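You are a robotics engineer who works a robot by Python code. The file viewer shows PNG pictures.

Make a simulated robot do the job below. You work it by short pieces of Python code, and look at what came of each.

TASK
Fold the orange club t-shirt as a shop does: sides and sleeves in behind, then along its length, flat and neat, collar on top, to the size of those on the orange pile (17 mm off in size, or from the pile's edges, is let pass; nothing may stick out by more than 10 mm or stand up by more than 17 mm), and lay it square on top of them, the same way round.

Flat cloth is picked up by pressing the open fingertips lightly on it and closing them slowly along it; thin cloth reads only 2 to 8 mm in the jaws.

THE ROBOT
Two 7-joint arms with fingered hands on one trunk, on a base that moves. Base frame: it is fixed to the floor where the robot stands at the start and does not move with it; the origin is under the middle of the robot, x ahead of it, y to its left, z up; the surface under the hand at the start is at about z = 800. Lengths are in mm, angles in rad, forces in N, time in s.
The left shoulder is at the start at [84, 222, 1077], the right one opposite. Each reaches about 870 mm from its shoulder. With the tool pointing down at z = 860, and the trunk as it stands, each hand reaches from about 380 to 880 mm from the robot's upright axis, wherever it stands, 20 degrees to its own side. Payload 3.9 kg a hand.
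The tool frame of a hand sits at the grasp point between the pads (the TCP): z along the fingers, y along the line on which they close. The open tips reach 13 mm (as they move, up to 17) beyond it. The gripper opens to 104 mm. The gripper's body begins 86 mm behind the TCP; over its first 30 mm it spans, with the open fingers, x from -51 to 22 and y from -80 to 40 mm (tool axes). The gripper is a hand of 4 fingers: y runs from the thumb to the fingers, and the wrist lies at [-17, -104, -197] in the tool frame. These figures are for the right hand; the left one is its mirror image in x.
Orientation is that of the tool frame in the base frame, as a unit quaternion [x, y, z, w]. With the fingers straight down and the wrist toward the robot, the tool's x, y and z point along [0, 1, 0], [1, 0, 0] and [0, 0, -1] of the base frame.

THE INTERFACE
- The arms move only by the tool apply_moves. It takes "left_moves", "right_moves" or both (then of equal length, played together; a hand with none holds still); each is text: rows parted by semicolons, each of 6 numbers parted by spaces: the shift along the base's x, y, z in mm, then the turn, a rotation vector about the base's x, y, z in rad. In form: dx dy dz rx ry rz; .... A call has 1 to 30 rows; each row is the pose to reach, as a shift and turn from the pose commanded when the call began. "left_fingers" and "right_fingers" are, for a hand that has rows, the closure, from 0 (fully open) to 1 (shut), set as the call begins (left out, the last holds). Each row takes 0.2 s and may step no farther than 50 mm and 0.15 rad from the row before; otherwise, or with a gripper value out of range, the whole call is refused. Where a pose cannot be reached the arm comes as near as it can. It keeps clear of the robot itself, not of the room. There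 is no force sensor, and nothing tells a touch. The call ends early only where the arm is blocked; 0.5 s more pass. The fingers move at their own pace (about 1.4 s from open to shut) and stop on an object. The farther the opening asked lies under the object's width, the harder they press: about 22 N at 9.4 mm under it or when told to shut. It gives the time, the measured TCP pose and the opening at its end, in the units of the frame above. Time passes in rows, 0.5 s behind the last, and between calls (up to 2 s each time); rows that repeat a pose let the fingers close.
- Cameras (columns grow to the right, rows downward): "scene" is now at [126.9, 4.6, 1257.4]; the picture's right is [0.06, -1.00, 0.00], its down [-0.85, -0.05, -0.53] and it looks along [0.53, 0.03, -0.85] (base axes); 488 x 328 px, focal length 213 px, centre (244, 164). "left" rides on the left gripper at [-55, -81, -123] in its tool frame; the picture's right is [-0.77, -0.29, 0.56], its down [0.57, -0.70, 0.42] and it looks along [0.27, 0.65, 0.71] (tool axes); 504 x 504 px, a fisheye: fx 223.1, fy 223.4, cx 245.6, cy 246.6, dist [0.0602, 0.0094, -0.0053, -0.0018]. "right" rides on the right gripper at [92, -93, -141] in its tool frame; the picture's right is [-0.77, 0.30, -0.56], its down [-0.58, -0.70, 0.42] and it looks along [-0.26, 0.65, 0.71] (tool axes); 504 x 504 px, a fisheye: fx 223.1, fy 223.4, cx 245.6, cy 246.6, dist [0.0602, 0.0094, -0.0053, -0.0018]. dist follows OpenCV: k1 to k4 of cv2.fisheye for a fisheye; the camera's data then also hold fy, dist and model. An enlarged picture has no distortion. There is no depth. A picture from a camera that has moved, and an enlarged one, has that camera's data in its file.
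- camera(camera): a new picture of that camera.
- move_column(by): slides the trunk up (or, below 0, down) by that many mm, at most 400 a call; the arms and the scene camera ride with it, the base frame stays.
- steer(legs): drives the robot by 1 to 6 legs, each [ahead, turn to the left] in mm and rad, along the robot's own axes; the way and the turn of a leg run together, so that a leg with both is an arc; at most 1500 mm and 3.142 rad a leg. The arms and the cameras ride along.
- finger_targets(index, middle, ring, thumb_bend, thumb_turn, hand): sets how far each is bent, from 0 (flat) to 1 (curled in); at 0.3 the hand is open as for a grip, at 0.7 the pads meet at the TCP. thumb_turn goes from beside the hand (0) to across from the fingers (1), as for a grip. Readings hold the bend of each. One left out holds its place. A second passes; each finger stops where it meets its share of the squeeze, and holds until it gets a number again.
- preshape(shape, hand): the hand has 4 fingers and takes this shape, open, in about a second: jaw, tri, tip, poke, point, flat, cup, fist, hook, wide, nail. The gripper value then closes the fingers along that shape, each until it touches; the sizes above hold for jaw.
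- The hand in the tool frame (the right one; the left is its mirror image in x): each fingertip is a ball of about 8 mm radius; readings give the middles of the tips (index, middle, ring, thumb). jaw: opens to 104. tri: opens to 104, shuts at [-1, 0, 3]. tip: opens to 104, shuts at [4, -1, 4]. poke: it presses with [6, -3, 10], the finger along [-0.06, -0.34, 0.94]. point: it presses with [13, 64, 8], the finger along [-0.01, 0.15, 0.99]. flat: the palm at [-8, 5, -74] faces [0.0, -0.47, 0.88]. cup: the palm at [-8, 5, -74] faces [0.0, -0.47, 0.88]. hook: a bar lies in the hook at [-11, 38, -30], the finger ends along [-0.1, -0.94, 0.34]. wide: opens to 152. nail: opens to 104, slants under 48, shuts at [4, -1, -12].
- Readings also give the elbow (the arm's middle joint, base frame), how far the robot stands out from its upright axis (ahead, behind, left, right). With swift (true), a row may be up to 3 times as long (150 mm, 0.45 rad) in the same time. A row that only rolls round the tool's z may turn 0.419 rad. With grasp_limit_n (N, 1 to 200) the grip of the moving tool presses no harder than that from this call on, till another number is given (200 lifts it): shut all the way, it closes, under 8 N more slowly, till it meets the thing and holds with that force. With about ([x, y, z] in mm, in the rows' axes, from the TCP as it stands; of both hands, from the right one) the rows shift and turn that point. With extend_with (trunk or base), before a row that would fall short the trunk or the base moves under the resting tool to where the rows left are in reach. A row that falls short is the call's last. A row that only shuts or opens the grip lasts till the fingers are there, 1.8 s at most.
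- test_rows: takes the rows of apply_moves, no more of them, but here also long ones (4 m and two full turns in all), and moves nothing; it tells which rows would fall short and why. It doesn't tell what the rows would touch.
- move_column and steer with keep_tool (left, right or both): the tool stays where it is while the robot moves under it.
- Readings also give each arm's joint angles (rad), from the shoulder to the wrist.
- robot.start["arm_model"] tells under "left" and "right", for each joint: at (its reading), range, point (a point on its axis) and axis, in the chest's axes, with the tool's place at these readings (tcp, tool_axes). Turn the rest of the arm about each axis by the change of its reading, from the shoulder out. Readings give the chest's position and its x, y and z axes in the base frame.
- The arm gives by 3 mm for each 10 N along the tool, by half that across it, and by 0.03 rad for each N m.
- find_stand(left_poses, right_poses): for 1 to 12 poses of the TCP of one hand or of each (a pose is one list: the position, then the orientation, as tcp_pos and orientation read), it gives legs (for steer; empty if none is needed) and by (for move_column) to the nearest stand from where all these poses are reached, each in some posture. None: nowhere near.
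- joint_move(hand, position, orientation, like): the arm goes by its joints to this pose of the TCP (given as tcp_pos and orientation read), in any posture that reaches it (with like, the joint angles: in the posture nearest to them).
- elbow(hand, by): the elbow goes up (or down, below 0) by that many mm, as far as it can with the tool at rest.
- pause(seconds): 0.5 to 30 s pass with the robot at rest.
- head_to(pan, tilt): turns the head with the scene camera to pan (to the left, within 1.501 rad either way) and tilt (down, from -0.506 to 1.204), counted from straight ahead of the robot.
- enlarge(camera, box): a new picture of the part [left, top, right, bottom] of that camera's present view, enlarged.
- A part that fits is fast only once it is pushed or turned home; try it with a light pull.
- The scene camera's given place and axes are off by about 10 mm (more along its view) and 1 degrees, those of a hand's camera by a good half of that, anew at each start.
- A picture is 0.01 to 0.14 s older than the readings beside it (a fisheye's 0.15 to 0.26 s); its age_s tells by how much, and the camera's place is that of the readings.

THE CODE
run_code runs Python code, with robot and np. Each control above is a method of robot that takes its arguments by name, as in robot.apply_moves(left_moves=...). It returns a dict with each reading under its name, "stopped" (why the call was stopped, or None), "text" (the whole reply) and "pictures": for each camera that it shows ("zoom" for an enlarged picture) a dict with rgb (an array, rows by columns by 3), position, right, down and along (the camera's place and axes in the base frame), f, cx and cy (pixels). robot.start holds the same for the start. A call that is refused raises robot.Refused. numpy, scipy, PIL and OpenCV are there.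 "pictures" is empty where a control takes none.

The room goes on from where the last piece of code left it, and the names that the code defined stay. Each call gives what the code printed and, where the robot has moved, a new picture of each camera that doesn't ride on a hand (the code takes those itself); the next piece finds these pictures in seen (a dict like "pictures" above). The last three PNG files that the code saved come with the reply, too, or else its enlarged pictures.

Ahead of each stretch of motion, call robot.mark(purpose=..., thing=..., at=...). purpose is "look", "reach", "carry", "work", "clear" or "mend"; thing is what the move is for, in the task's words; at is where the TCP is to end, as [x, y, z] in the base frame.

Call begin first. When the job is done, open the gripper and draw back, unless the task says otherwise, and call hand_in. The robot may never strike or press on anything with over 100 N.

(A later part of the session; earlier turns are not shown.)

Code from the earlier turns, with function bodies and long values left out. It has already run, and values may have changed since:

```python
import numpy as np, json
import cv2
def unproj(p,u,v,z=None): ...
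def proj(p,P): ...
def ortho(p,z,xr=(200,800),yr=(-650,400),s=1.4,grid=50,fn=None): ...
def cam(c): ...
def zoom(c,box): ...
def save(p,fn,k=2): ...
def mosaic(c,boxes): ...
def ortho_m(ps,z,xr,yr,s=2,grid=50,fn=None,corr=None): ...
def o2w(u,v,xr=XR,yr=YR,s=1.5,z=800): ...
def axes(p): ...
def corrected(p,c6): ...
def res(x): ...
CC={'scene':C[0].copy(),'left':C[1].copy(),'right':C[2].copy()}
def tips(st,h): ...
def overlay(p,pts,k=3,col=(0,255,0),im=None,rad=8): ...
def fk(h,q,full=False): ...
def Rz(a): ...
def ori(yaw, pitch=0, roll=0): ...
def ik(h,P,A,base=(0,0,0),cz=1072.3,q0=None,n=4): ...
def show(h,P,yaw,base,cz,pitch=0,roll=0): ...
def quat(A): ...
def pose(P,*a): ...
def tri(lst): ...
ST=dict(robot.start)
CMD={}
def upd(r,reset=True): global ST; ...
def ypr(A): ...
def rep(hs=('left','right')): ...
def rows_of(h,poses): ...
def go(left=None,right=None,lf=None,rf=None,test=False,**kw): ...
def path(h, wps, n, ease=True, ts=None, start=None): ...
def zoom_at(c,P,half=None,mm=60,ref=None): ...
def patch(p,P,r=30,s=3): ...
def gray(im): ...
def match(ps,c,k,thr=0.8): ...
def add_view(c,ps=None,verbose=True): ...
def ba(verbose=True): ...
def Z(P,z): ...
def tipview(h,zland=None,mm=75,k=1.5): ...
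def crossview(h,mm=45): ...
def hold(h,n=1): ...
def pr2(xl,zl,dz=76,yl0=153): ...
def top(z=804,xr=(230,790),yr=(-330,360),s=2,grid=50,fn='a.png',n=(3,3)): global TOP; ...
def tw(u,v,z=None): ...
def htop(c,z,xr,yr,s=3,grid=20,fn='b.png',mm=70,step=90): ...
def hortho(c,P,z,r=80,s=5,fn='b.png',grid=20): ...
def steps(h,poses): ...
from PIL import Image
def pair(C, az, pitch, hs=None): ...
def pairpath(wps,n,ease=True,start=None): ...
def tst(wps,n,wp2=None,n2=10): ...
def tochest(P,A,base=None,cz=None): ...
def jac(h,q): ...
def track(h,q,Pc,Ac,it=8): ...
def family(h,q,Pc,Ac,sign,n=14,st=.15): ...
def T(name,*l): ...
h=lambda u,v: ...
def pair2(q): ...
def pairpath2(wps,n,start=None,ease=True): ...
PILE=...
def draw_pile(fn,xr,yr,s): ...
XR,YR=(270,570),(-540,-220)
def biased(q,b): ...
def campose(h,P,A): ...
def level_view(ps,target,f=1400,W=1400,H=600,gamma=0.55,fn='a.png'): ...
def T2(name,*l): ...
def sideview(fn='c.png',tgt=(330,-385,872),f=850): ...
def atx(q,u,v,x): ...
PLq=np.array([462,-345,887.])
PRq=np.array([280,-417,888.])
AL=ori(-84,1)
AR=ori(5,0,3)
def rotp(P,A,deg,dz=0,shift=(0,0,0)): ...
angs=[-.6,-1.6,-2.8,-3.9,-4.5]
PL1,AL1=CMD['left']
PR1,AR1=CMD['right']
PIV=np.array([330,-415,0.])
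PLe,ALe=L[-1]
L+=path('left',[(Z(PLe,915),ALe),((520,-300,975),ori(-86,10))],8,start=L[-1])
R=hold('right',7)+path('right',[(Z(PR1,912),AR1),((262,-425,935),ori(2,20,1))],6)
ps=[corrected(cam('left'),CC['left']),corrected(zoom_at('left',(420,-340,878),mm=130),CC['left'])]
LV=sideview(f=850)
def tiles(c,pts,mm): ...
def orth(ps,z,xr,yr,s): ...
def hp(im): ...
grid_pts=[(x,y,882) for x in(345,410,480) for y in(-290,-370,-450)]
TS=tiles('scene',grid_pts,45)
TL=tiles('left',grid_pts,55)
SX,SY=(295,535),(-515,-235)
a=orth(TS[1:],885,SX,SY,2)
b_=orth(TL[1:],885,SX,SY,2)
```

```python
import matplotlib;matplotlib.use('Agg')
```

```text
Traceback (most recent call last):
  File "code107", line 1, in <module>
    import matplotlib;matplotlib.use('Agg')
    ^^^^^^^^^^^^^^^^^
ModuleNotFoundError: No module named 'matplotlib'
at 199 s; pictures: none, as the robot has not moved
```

```python
def heightmap(TA,TB,zs=np.arange(864,908,1.0),off=None,fn='a.png',sig=7):
    HA=[hp(orth(TA,z,SX,SY,2)) for z in zs];HB=[hp(orth(TB,z,SX,SY,2)) for z in zs]
    def run(o,fast=False):
        M=np.float32([[1,0,o[0]],[0,1,o[1]]])
        C=np.array([cv2.GaussianBlur(a*cv2.warpAffine(b,M,b.shape[::-1]),(0,0),sig) for a,b in zip(HA,HB)])
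        return C
    if off is None:
        ca=TA[0]['position'];cb=TB[0]['position'];P=np.array([410,-370,885.])
        e=((P-ca)[:2]/(ca[2]-885)-(P-cb)[:2]/(cb[2]-885));e/=np.linalg.norm(e);pp=np.array([e[0],-e[1]])  # pixel (u,v) direction across the parallax
        sc=[(run(pp*k).max(0)[100:400,100:420].mean(),k) for k in range(-10,11,1)];k=max(sc)[1];off=pp*k;print('offset px',k,round(max(sc)[0],2))
    C=run(off);Zm=zs[C.argmax(0)];Q=C.max(0);Zm=cv2.medianBlur(Zm.astype(np.float32),5)
    col=orth(TA,Zm,SX,SY,2);m=(col[...,2]<0.55*col[...,0])|(col[...,1]>col[...,0]*1.05);ok=m&(Q>0.3)
    vis=cv2.applyColorMap(np.clip((Zm-868)/34*255,0,255).astype(np.uint8),cv2.COLORMAP_TURBO)[...,::-1].copy();vis[~ok]=255
    vis=cv2.resize(vis,None,fx=2,fy=2,interpolation=cv2.INTER_NEAREST)
    for x in range(310,530,20):
        for y in range(-500,-240,20):
            v,u=int((SX[1]-x)*2),int((SY[1]-y)*2)
            if ok[v,u]: cv2.putText(vis,'%d'%(Zm[v,u]-800),(2*u-12,2*v+5),0,.55,(0,0,0),1,cv2.LINE_AA)
    for x in range(310,530,20): cv2.putText(vis,str(x),(0,int((SX[1]-x)*4)+5),0,.5,(0,0,200),1)
    for y in range(-500,-240,20): cv2.putText(vis,str(y),(int((SY[1]-y)*4)-22,14),0,.5,(0,0,200),1)
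    pts=np.array([((SY[1]-y)*4,(SX[1]-x)*4) for x,y in PILE]).astype(np.int32);cv2.polylines(vis,[pts],False,(0,0,0),1)
    Image.fromarray(vis).save(fn);print('z pct',np.percentile(Zm[ok],[5,25,50,75,95,99]))
    return Zm,ok
Zm,ok=heightmap(TS[1:],TL[1:])
```

```text
offset px -2 0.56
z pct [869. 878. 882. 885. 895. 906.]
at 199 s; pictures: a.png
```

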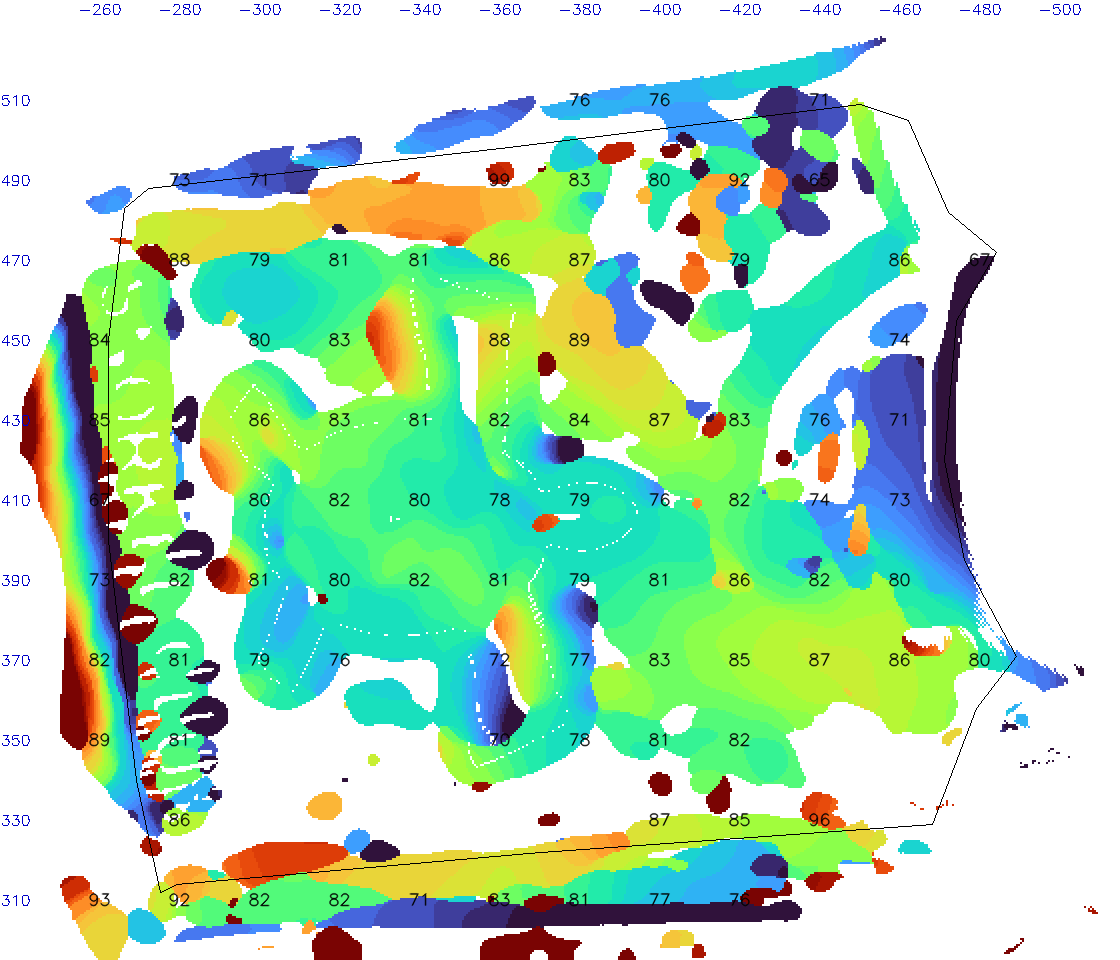

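```python
upd({});A30=ori(-83,30);G0=np.array([345,-273,884.])
L=path('left',[((420,-255,950),ori(-84,22)),((350,-252,912),A30),((345,-266,889),A30),(G0,A30)],13)
R=path('right',[((240,-432,925),ori(4,30,0))],8)+[None]*5
R=[x if x is not None else R[7] for x in R]
print(steps('left',L),steps('right',R))
t=robot.test_rows(left_moves=rows_of('left',L),right_moves=rows_of('right',R));print(t['text'][:400])
if 'every row' in t['text']:
    robot.mark(purpose='mend',thing='near end of the t-shirt\'s fold edge',at=[float(v) for v in G0])
    r=go(L,R,lf=0.71);rep();print(tips(ST,'left').round(1))
    Image.fromarray(tipview('left',mm=50,k=2)).save('a.png');top(z=880,xr=XR,yr=YR,s=3,grid=20,fn='b.png');draw_pile('b.png',XR,YR,3)
    save(zoom_at('right',(335,-290,878),mm=60),'c.png',2)
```

```text
(np.float64(24.6), 0.042) (np.float64(4.1), 0.03)
every row is in reach
left fingertips at the last pose, as now bent (base frame): [[340.0, -327.0, 911.0], [363.0, -324.0, 910.0], [387.0, -320.0, 914.0], [339.0, -222.0, 853.0]]
right fingertips at the last pose, as now bent (base frame): [[291.0, -416.0, 953.0], [294.0, -438.0, 952.0], [293.0, -462.0, 954.0], [188.0, -435.0, 894.0]]
t 205.9 stopped None base [49.1, -51.4, -0.589] chest [48.8, -51.8, 1240.8]
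left [345.1, -273.8, 884.1] ypr [-82.8  30.3   0.1] d [ 0.1 -0.8  0.1] w 30.4 q [-0.143, 0.763, -0.977, 2.253, -0.264, -0.407, 0.586] elb [310.1, 261.1, 1014.9]
   tips [[-9.0, 23.3, 4.1], [11.3, 23.9, 4.2], [30.9, 22.4, 0.1], [-1.2, -24.5, 3.7]] z [892.3 892.6 895.4 868.5]
right [239.6, -431.5, 925.7] ypr [ 4.2 30.2  0. ] d [-0.4  0.5  0.7] w 101.2 q [-0.785, 0.855, 0.014, 2.215, -1.223, 0.401, 1.782] elb [-265.9, -351.9, 1106.0]
   tips [[12.2, 58.1, 1.7], [-10.5, 60.7, 4.0], [-35.2, 58.8, 1.1], [0.3, -59.7, 0.3]] z [953.5 952.8 954.3 895.4]
[[ 339.  -296.9  892.3]
 [ 359.2 -294.9  892.6]
 [ 378.2 -289.1  895.4]
 [ 341.5 -254.8  868.5]]
at 206 s; pictures: scene, a.png, b.png, c.png
```

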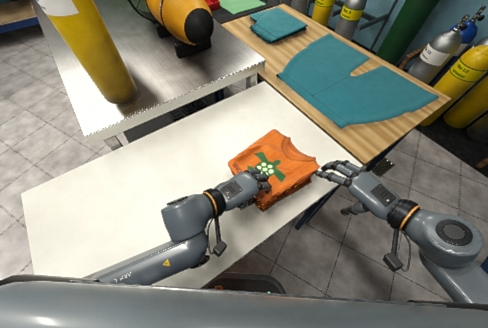

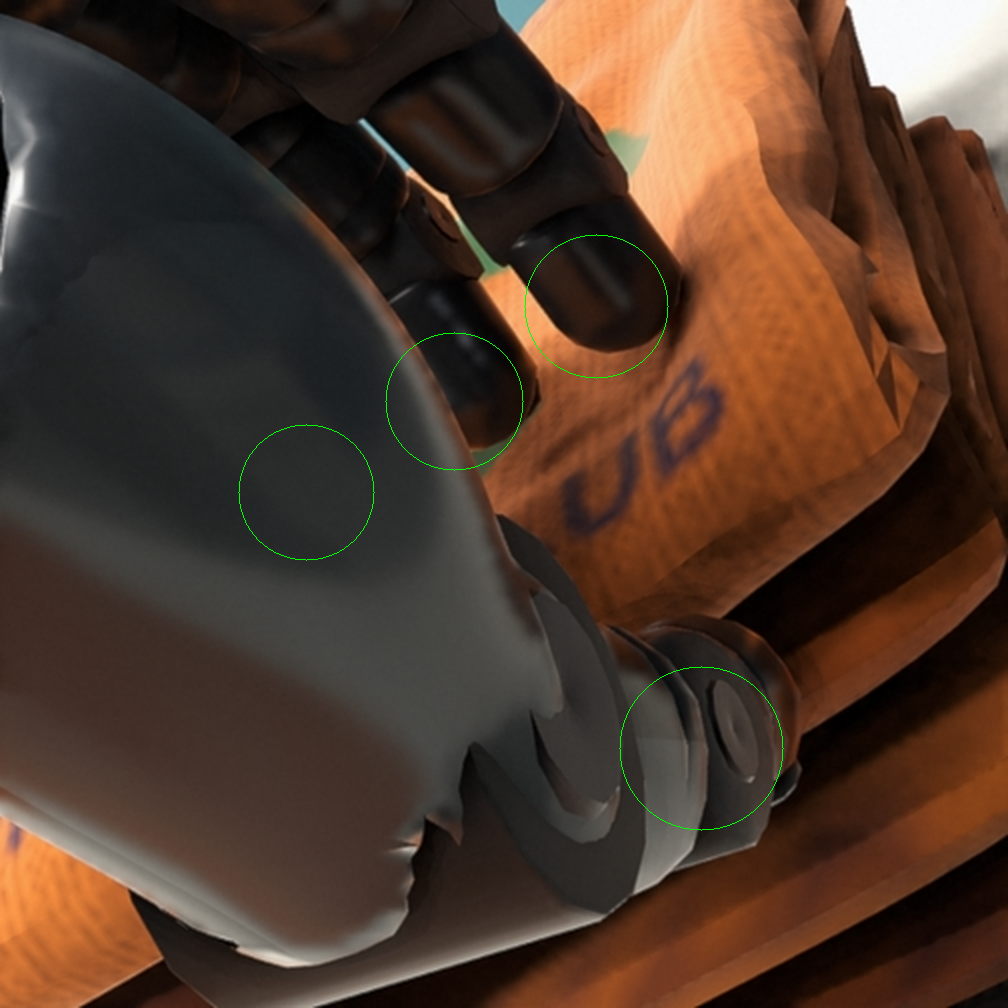

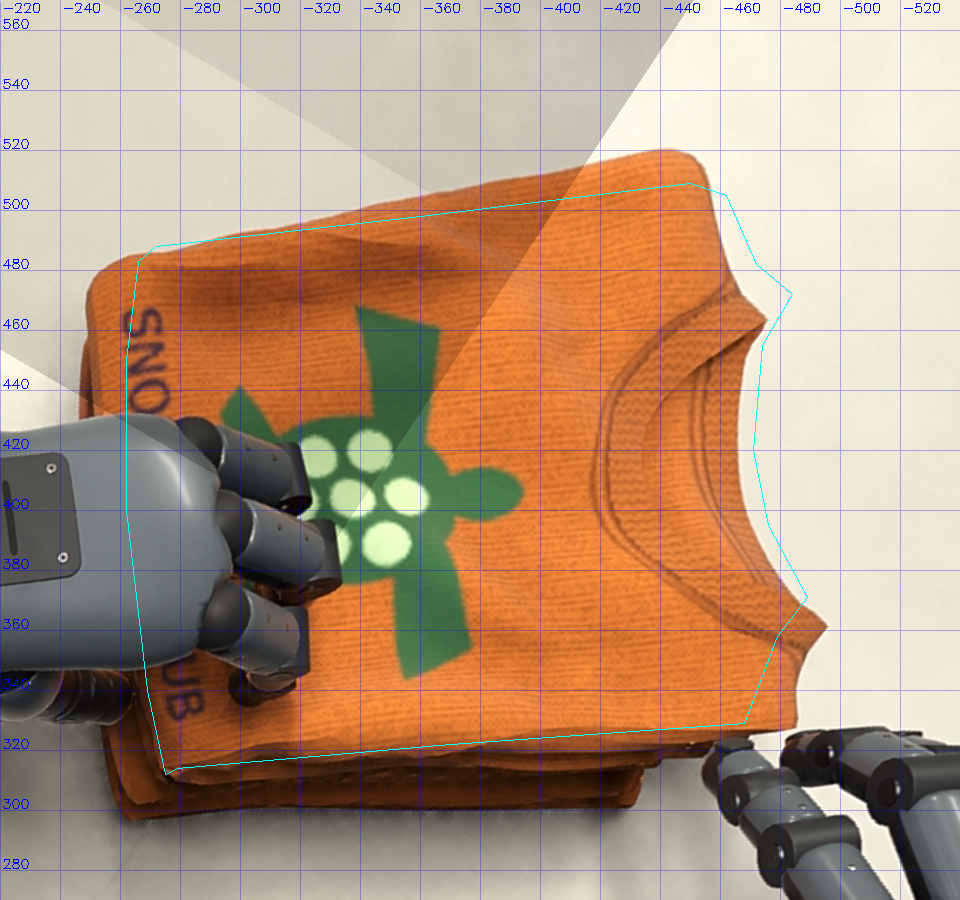

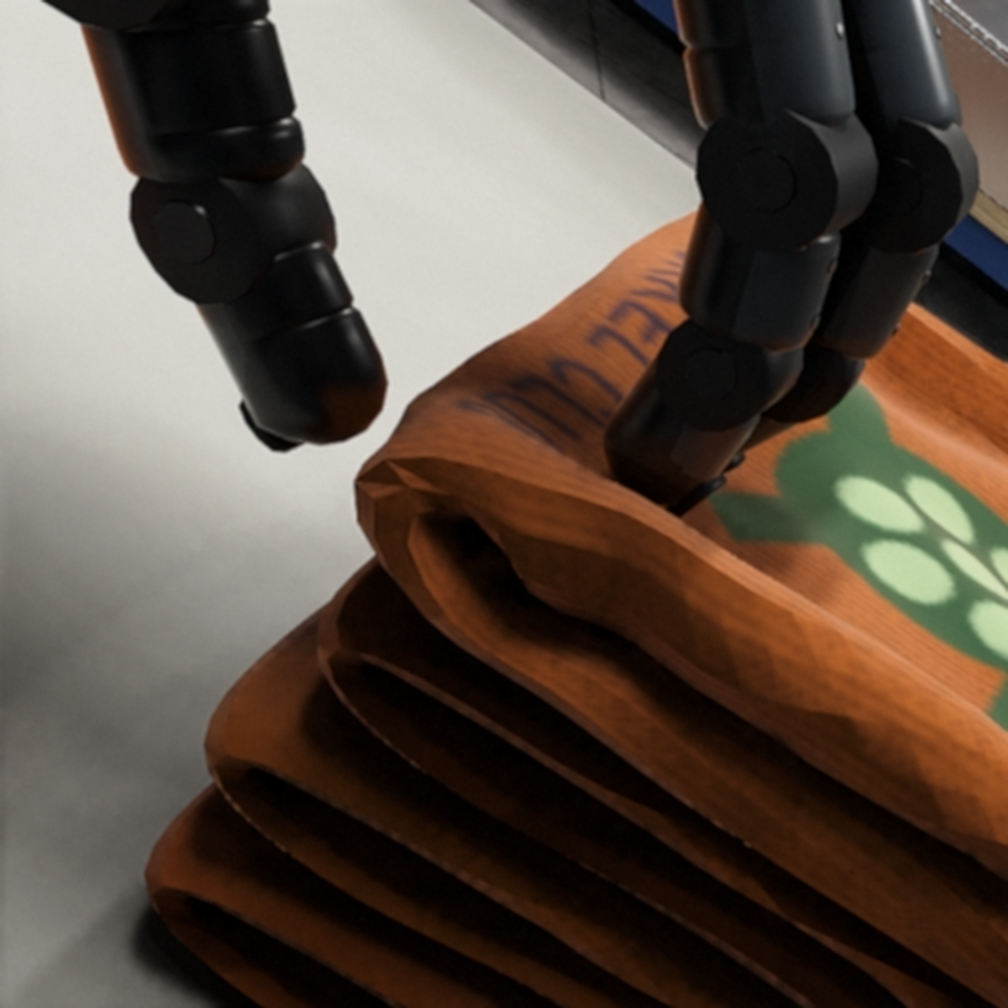

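```python
L=[(np.array(P,float),A30) for P in((345,-274.5,883),(345,-276,882.5),(345,-277,882.5),(345,-277,882.5),(345,-277,882.5),(345,-277,882.5))]
r=go(L,None,lf=1,grasp_limit_n=7);rep(('left',))
save(zoom_at('right',(335,-290,878),mm=60),'c.png',2)
L=[(np.array(P,float),A30) for P in((345,-276,884),(344.7,-273,885.5),(344.4,-269.5,886),(344.2,-267.5,886))]
robot.mark(purpose='mend',thing='near side of the t-shirt (draw it square)',at=[344.2,-267.5,886])
r=go(L,None,grasp_limit_n=12);rep(('left',))
top(z=880,xr=XR,yr=YR,s=3,grid=20,fn='a.png');draw_pile('a.png',XR,YR,3)
save(zoom_at('right',(335,-360,878),mm=110),'b.png',2)
```

```text
t 207.6 stopped None base [49.1, -51.4, -0.589] chest [48.8, -51.7, 1240.8]
left [345.5, -277.4, 883.0] ypr [-82.8  30.4   0.1] d [ 0.5 -0.4  0.5] w 0.0 q [-0.134, 0.75, -0.981, 2.243, -0.262, -0.408, 0.585] elb [310.1, 258.0, 1013.0]
   tips [[-6.1, 5.9, 4.7], [10.7, 4.9, 6.1], [28.4, 0.8, 0.2], [1.4, -14.3, 4.5]] z [881.9 880.2 883.3 871.9]
t 208.9 stopped None base [49.1, -51.4, -0.589] chest [48.9, -51.8, 1240.7]
left [344.5, -268.2, 885.4] ypr [-82.8  30.4   0.1] d [ 0.3 -0.7 -0.6] w 0.0 q [-0.161, 0.777, -0.97, 2.267, -0.265, -0.398, 0.585] elb [308.0, 267.1, 1018.9]
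   tips [[-6.1, 5.9, 4.7], [10.0, 6.0, 4.5], [29.4, 1.4, 1.3], [1.0, -12.2, 3.9]] z [884.3 884.6 885.  875.9]
at 209 s; pictures: scene, c.png, a.png, b.png
```

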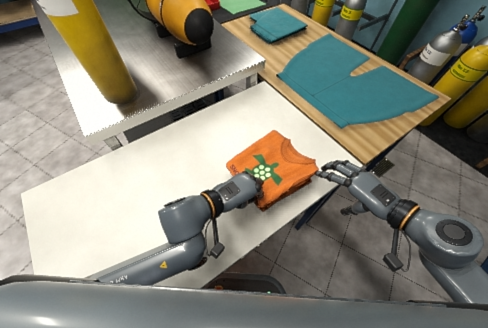

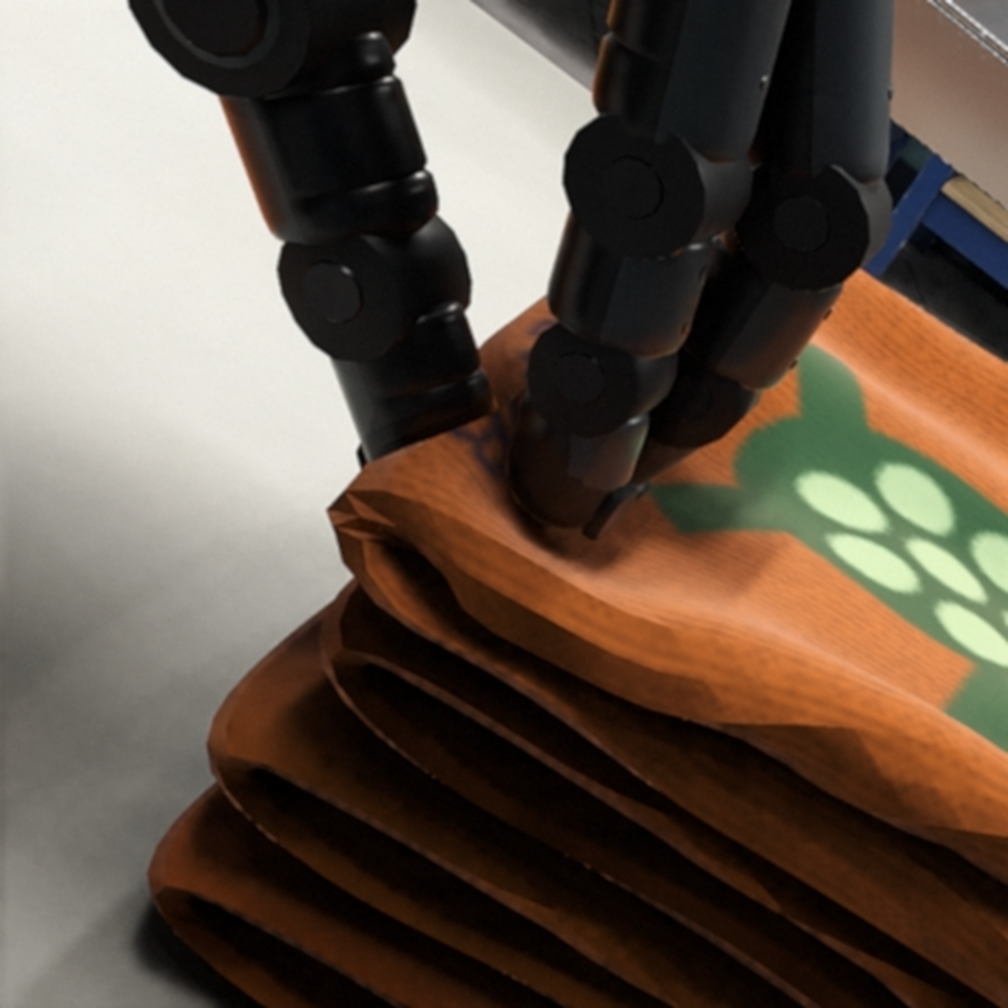

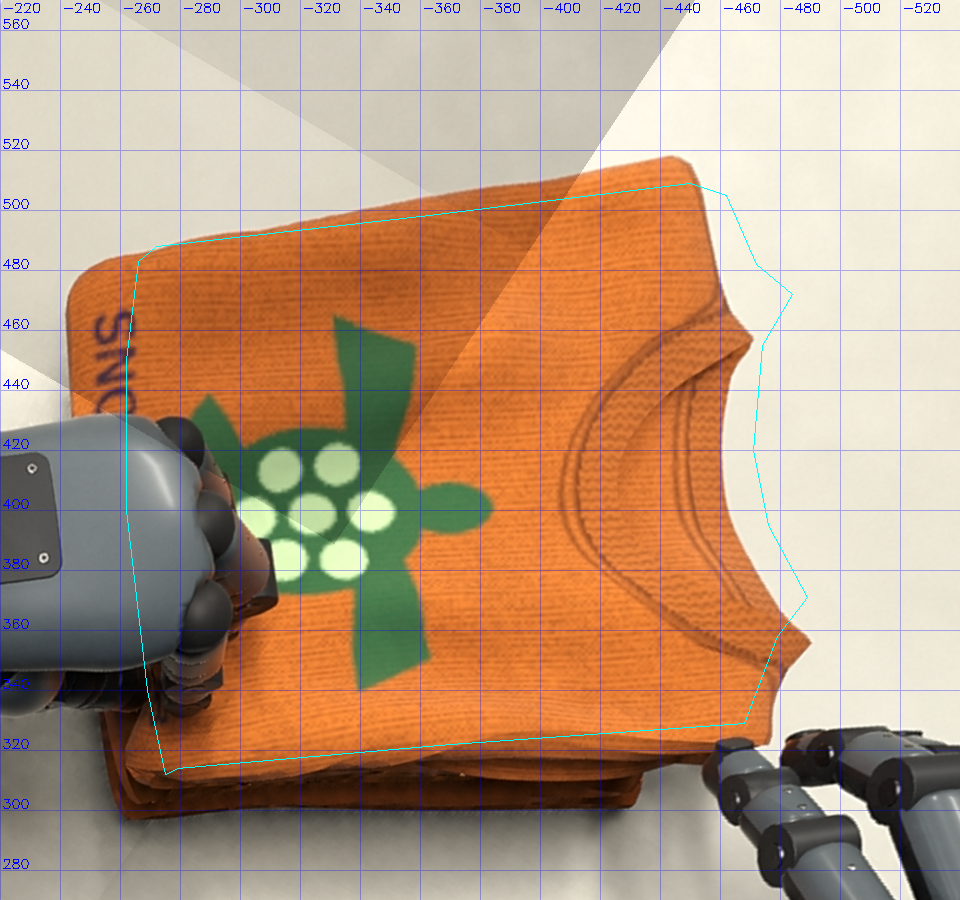

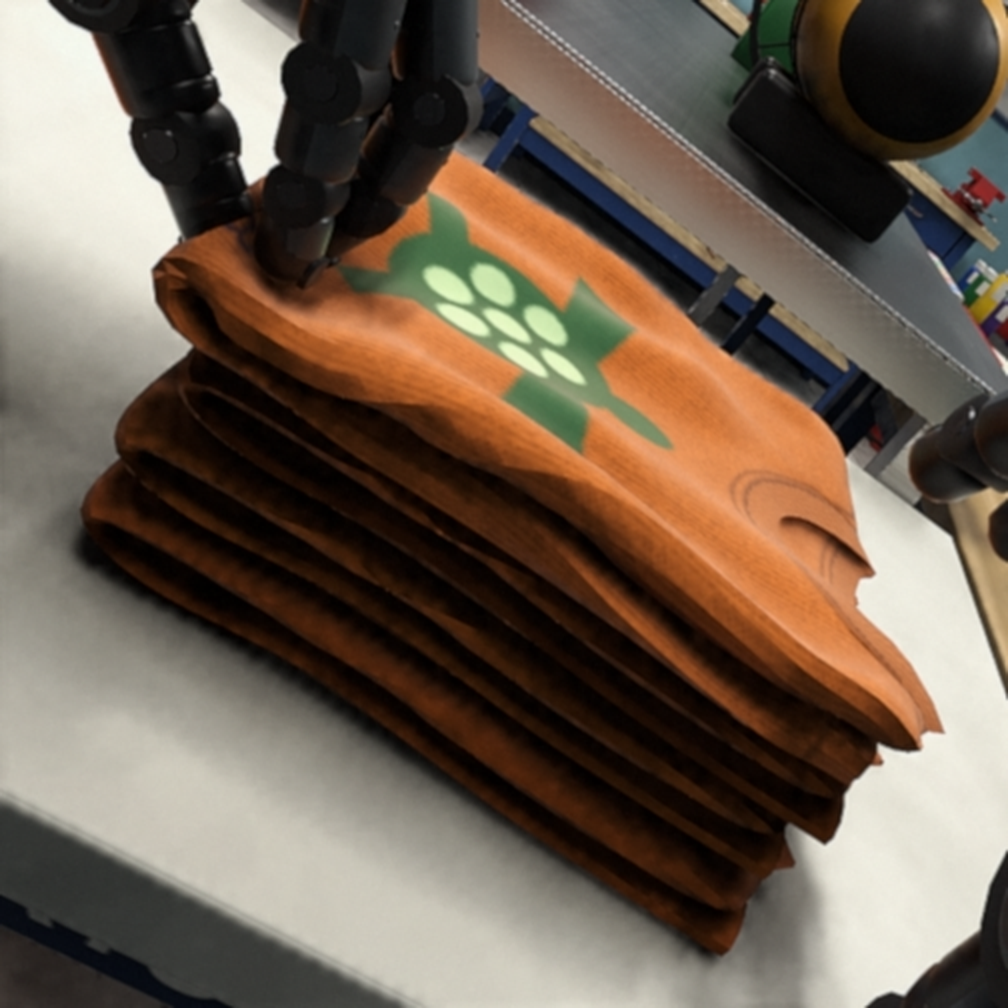

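```python
L=[(np.array(P,float),A30) for P in((344,-267,886),(344,-264,887),(344,-256,889),(344,-246,896))]
r=go(L,None,lf=0.72)
AF=ori(-86,-8,-3);F0=np.array([438,-166,884.])
print((np.array([[-12,59,3],[11,60,4],[35,60,0],[0,-60,1]])@AF.T+F0).round(1))
AP=ori(4,20,3);P0=np.array([279,-412,864.])
print((np.array([[12,59,3],[-11,60,4],[-35,60,0],[0,-60,1]])@AP.T+P0).round(1))
L=path('left',[((360,-200,915),ori(-84,18,-1)),((425,-160,905),ori(-86,-4,-3)),(F0,AF)],12)
R=path('right',[((268,-414,900),AP),((272,-412,880),AP),(P0,AP)],12)
print(steps('left',L),steps('right',R))
t=robot.test_rows(left_moves=rows_of('left',L),right_moves=rows_of('right',R));print(t['text'][:300])
if 'every row' in t['text']:
    robot.mark(purpose='mend',thing='far end of the t-shirt\'s fold edge (push it flush with the pile)',at=[438,-188,884])
    r=go(L,R,lf=0,grasp_limit_n=200);rep();print(tips(ST,'left').round(1))
    top(z=880,xr=XR,yr=YR,s=3,grid=20,fn='a.png');draw_pile('a.png',XR,YR,3)
    save(zoom_at('left',(440,-250,875),mm=70),'b.png',2);save(zoom_at('right',(335,-360,878),mm=110),'c.png',2)
```

```text
[[ 429.9 -224.8  873.4]
 [ 452.8 -223.9  871.1]
 [ 477.  -222.6  873.8]
 [ 433.8 -106.6  891.4]]
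[[ 334.3 -396.   882. ]
 [ 337.6 -418.7  880.2]
 [ 338.3 -442.9  882.8]
 [ 223.1 -415.9  842.5]]
(np.float64(18.7), 0.07) (np.float64(11.2), 0.031)
every row is in reach
left fingertips at the last pose, as now bent (base frame): [[431.0, -188.0, 877.0], [451.0, -187.0, 876.0], [471.0, -185.0, 879.0], [436.0, -142.0, 884.0]]
right fingertips at the last pose, as now bent (base frame): [[333.0, -395.0, 883.0], [337.0, -418.0, 881.0], [337.0, -44
t 214.0 stopped None base [49.1, -51.4, -0.589] chest [48.7, -51.6, 1240.9]
left [438.1, -166.0, 884.0] ypr [-86.   -7.7  -3.1] d [ 0.1  0.  -0. ] w 101.5 q [1.529, 1.344, -2.225, 2.391, 0.501, -0.431, 1.021] elb [510.9, 185.0, 1306.1]
   tips [[-11.9, 58.7, 3.1], [11.3, 60.2, 4.5], [35.8, 60.6, 0.4], [-0.4, -60.5, 1.2]] z [873.7 870.9 873.6 890.9]
right [279.1, -411.2, 865.0] ypr [ 3.8 20.3  2.9] d [0.1 0.8 1. ] w 101.2 q [-0.4, 1.168, -0.33, 2.096, -1.672, 0.236, 2.503] elb [-208.0, -462.0, 1125.1]
   tips [[12.2, 58.1, 1.7], [-10.5, 60.7, 4.0], [-35.2, 58.8, 1.1], [0.3, -59.7, 0.3]] z [884.2 881.8 882.7 844. ]
[[ 430.2 -224.6  873.7]
 [ 453.3 -224.1  870.9]
 [ 478.  -223.1  873.6]
 [ 433.4 -106.1  890.9]]
at 214 s; pictures: scene, a.png, b.png, c.png
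```

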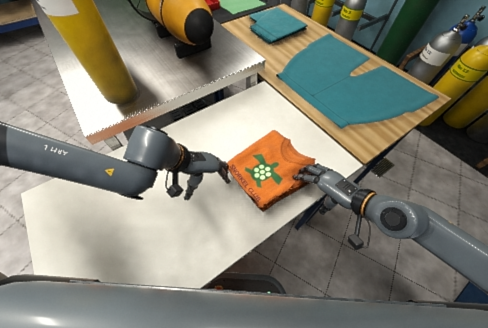

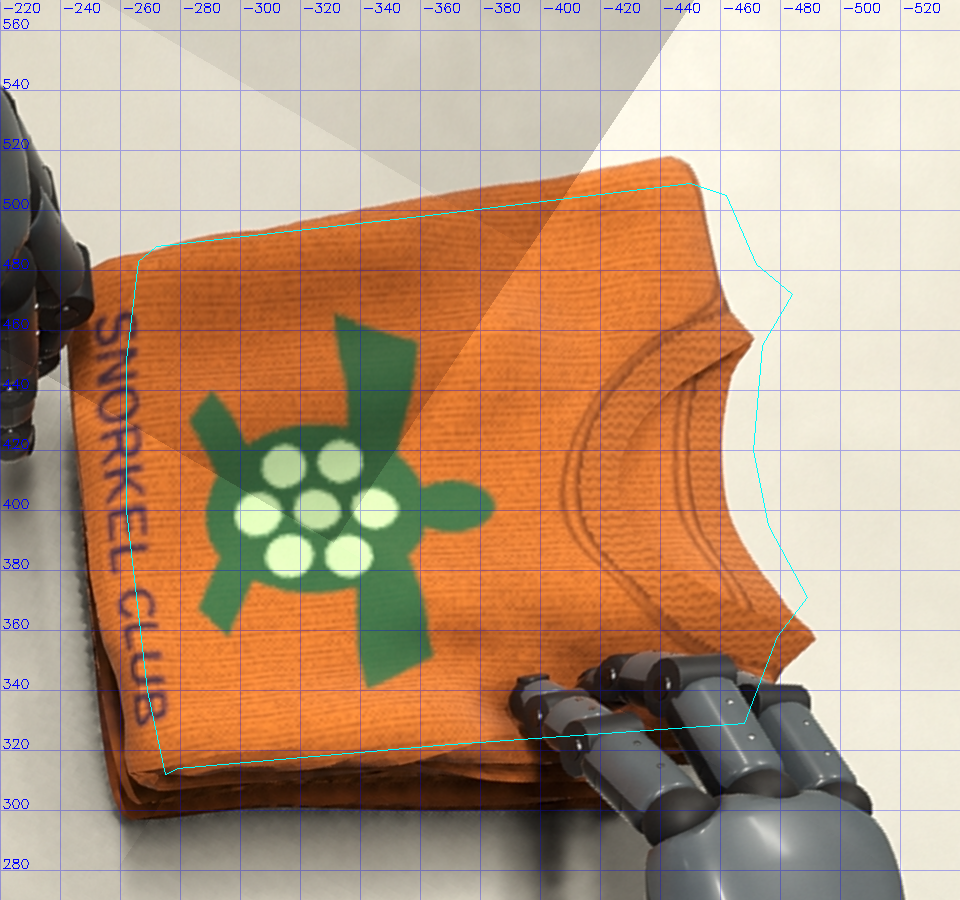

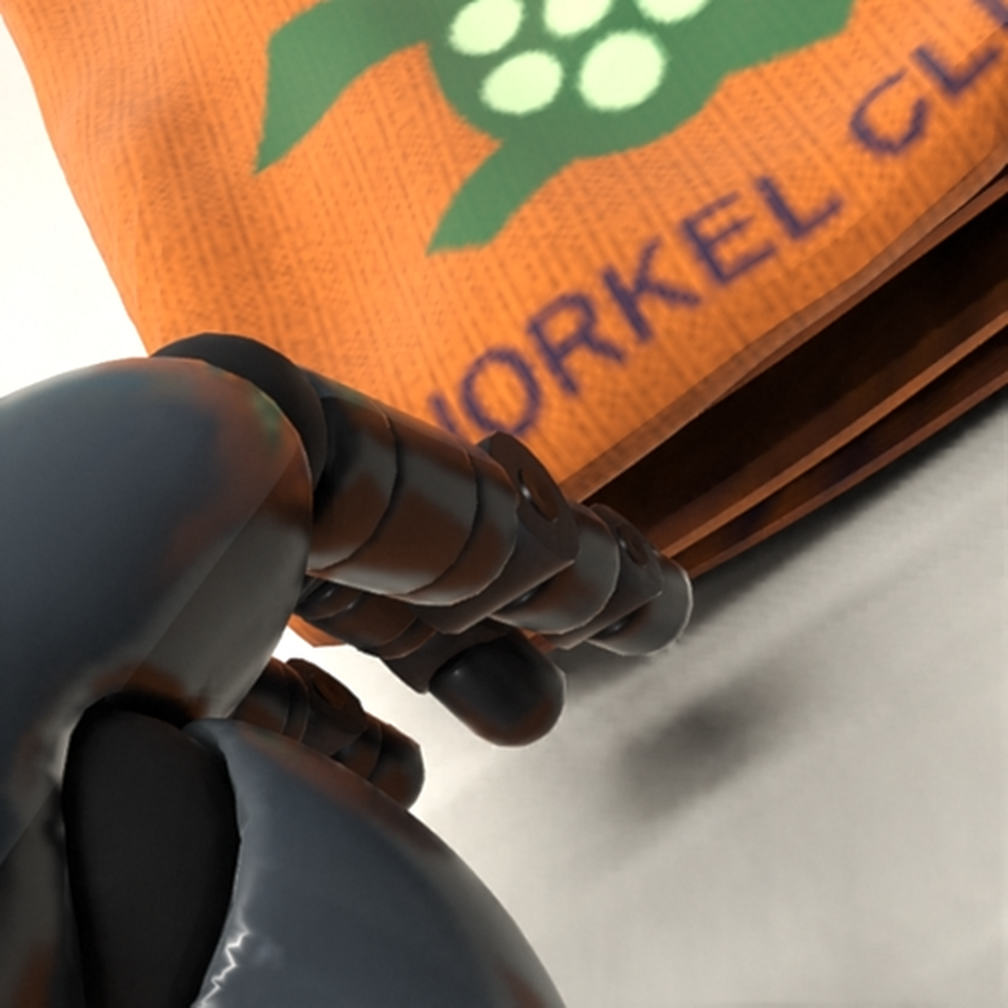

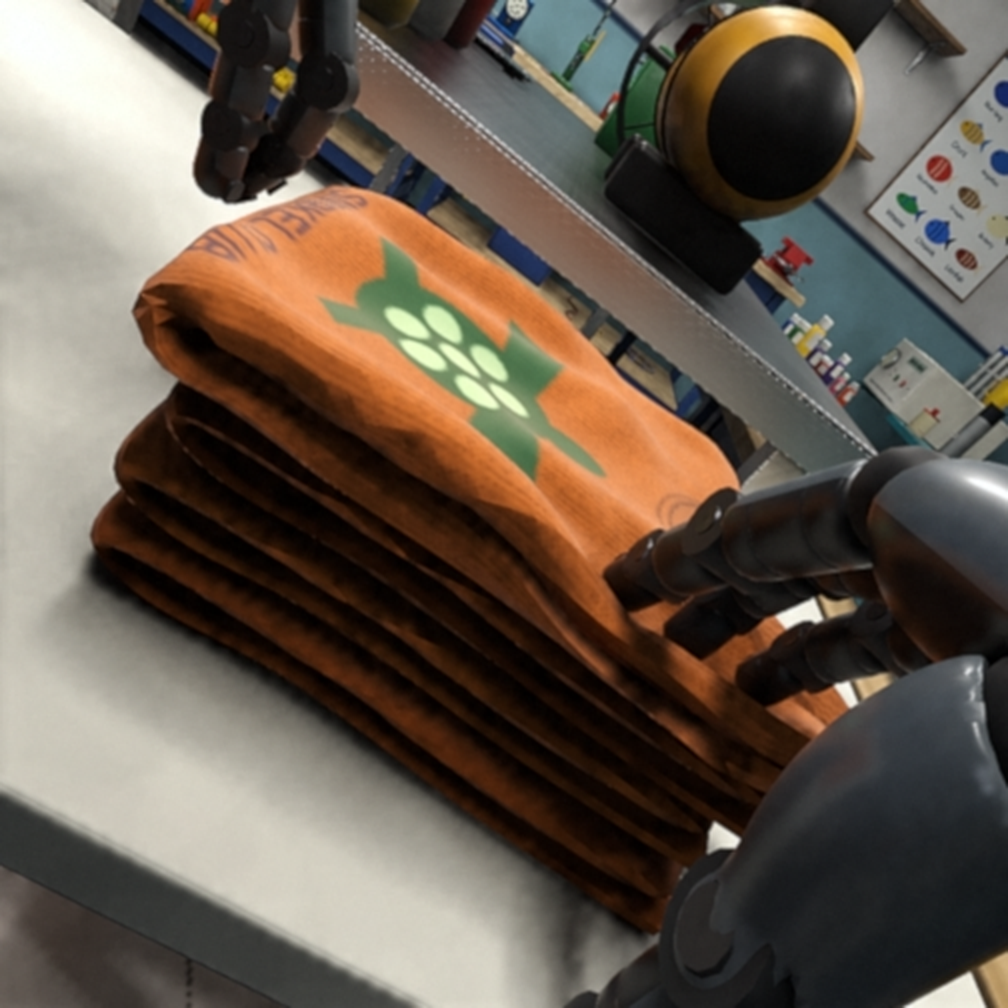

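```python
L=path('left',[((438.5,-176,884),AF),((443,-193,884),AF)],8)
r=go(L,None);rep()
top(z=880,xr=XR,yr=YR,s=3,grid=20,fn='a.png');draw_pile('a.png',XR,YR,3)
save(zoom_at('left',(420,-280,875),mm=90),'b.png',2);save(zoom_at('right',(335,-360,878),mm=110),'c.png',2)
```

```text
t 216.0 stopped None base [49.1, -51.4, -0.589] chest [48.8, -51.7, 1240.8]
left [443.6, -192.7, 884.0] ypr [-85.9  -7.6  -2.9] d [0.6 0.3 0. ] w 101.5 q [1.541, 1.257, -2.183, 2.334, 0.559, -0.435, 1.042] elb [520.0, 160.1, 1304.0]
   tips [[-11.9, 58.7, 3.1], [10.9, 58.9, 3.7], [35.8, 60.6, 0.4], [-0.4, -60.5, 1.2]] z [873.8 872.  873.8 890.8]
right [279.1, -411.2, 865.0] ypr [ 3.8 20.3  2.9] d [0.1 0.8 1. ] w 100.9 q [-0.4, 1.168, -0.33, 2.098, -1.672, 0.236, 2.503] elb [-208.0, -462.0, 1125.1]
   tips [[12.2, 58.1, 1.7], [-10.5, 60.7, 4.0], [-35.2, 58.8, 1.1], [0.3, -59.7, 0.3]] z [884.2 881.8 882.7 844. ]
at 216 s; pictures: scene, a.png, b.png, c.png
```

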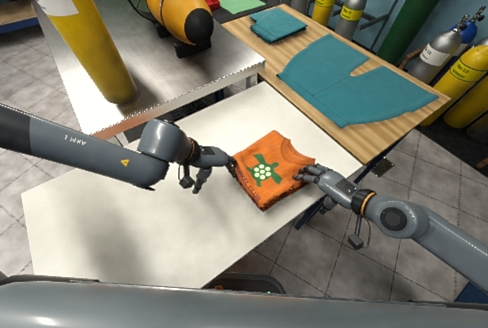

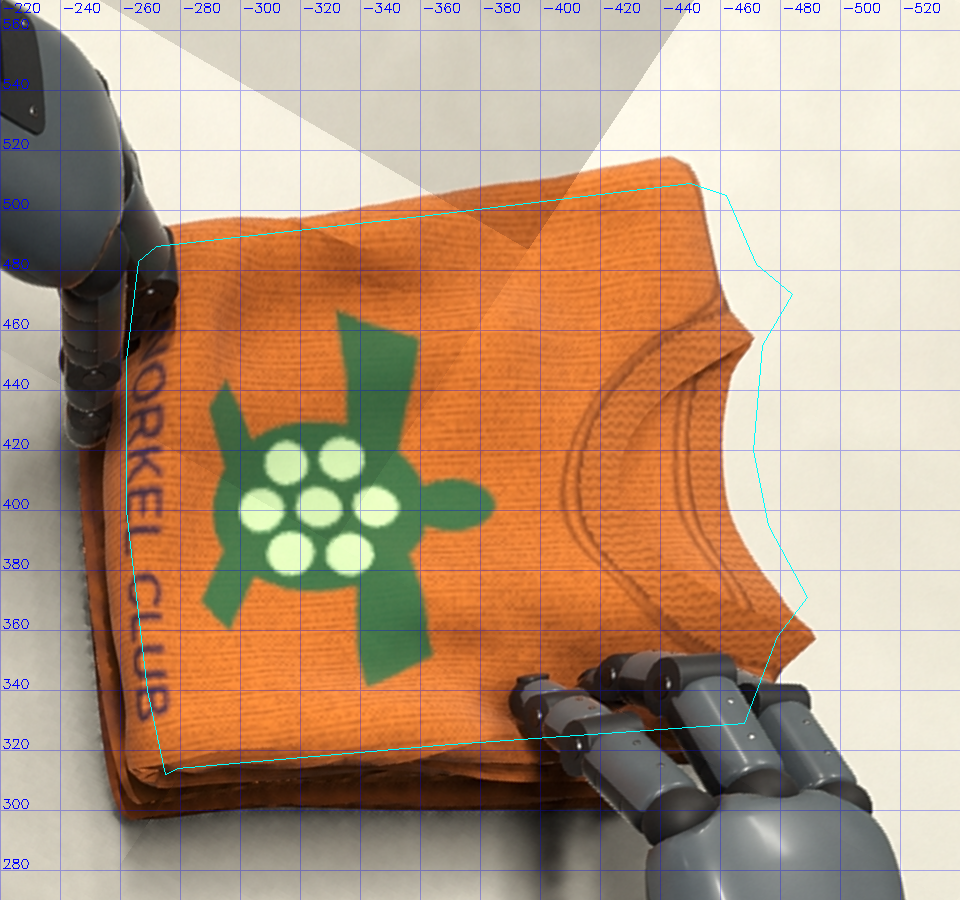

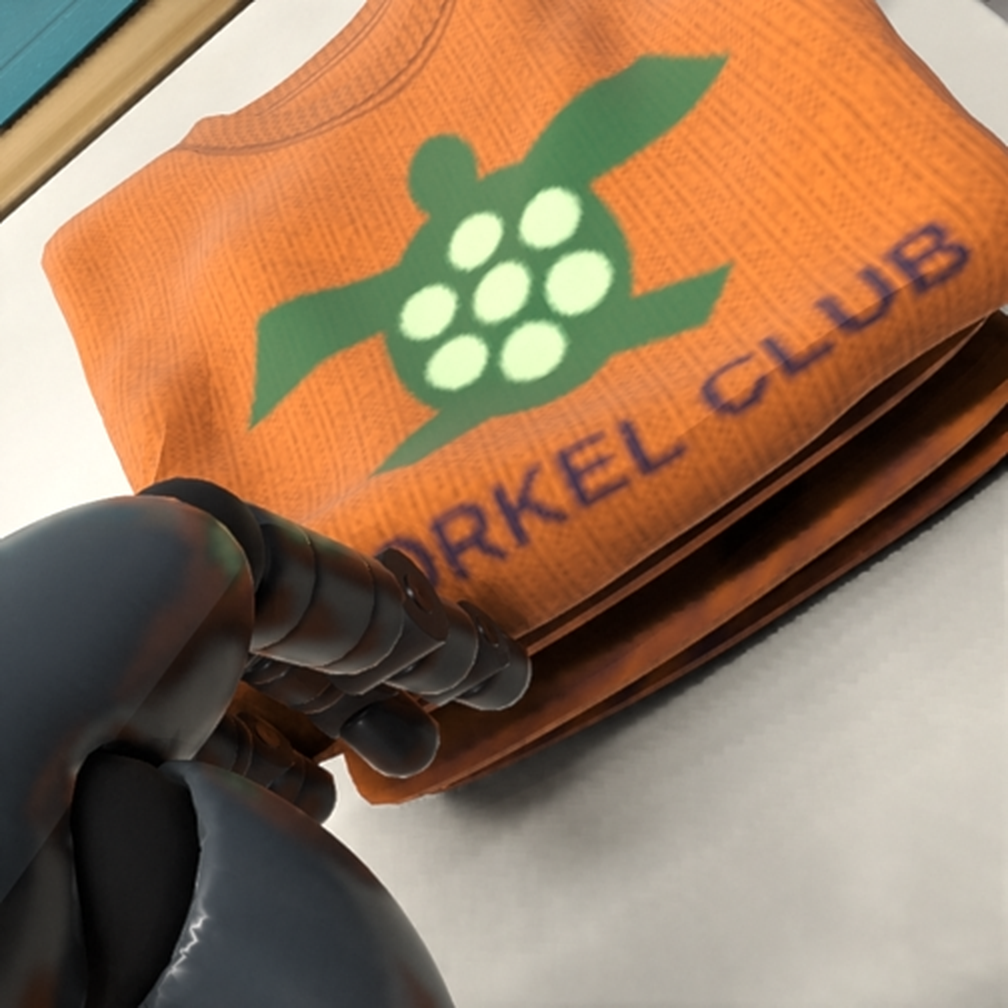

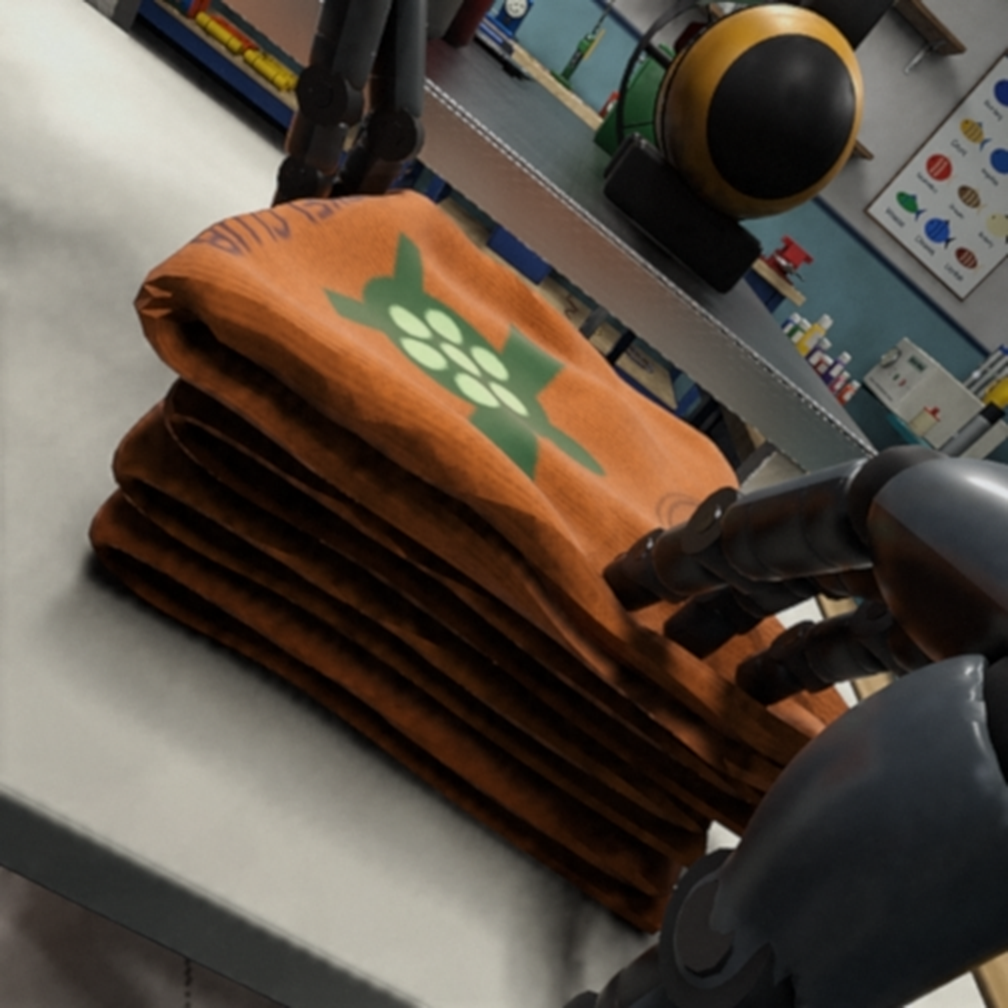

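```python
A30=ori(-84,30)
L=path('left',[((443,-172,890),AF),((450,-185,925),ori(-85,10,-1)),((456,-215,925),A30)],11)
AT=ori(12,-5,0)
R=path('right',[(Z(P0,895),AP),((340,-420,945),ori(8,12,1)),((440,-428,960),ori(12,5))],11)
print(steps('left',L),steps('right',R))
t=robot.test_rows(left_moves=rows_of('left',L),right_moves=rows_of('right',R));print(t['text'][:300])
show('right',(500,-428,885),12,(49,-51.4,-33.7),1241,-15);show('right',(500,-428,885),12,(49,-51.4,-33.7),1241,-30)
L=path('left',[((443,-172,890),AF),((450,-185,925),ori(-85,10,-1)),((456,-205,925),A30)],11)
R=path('right',[(Z(P0,895),AP),((262,-425,925),ori(4,24,1))],7);R+=[R[-1]]*4
robot.mark(purpose='clear',thing='folded orange club t-shirt',at=[456,-205,925])
r=go(L,R,lf=0.7);rep()
top(z=880,xr=XR,yr=YR,s=3,grid=20,fn='a.png');draw_pile('a.png',XR,YR,3)
save(zoom_at('left',(430,-300,875),mm=110),'b.png',2);LV=sideview(f=850)
```

```text
(np.float64(14.7), 0.085) (np.float64(28.8), 0.048)
every row is in reach
left fingertips at the last pose, as now bent (base frame): [[450.0, -269.0, 952.0], [473.0, -267.0, 951.0], [497.0, -263.0, 955.0], [451.0, -164.0, 894.0]]
right fingertips at the last pose, as now bent (base frame): [[495.0, -403.0, 963.0], [501.0, -425.0, 962.0], [505.0, -44
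right (500, -428, 885) yaw 12 pitch -15 base (49, -51.4, -33.7) 1241 err 0.0 mg 0.85 [ 0.99  0.77 -1.18  1.67  1.1  -1.08  0.3 ] elb [ 319. -362.  -94.] wr [ 561. -111. -139.]
right (500, -428, 885) yaw 12 pitch -30 base (49, -51.4, -33.7) 1241 err 0.0 mg 0.75 [ 1.19  0.63 -1.32  1.43  1.32 -1.26  0.25] elb [ 355. -311.  -62.] wr [ 602.  -69. -134.]
t 218.5 stopped None base [49.1, -51.4, -0.589] chest [49.0, -51.8, 1241.1]
left [456.7, -204.8, 924.8] ypr [-83.8  30.3  -0.4] d [ 0.7  0.2 -0.2] w 31.6 q [-0.014, 1.269, -0.764, 2.169, -0.75, 0.012, 1.578] elb [395.0, 311.1, 1135.0]
   tips [[-8.1, 22.5, 3.9], [11.9, 23.9, 3.6], [31.3, 23.8, -0.9], [-0.4, -24.5, 2.3]] z [932.8 933.7 937.4 910.5]
right [261.6, -424.5, 924.9] ypr [ 4.3 24.   0.8] d [-0.4  0.5 -0.1] w 100.9 q [-0.637, 1.208, -0.082, 2.229, -1.408, 0.223, 2.255] elb [-240.0, -443.0, 1157.1]
   tips [[12.2, 58.1, 1.7], [-11.3, 59.2, 3.4], [-35.2, 58.8, 1.1], [0.3, -59.7, 0.3]] z [947.1 945.7 947.3 900.4]
at 218 s; pictures: scene, a.png, b.png, c.png
```

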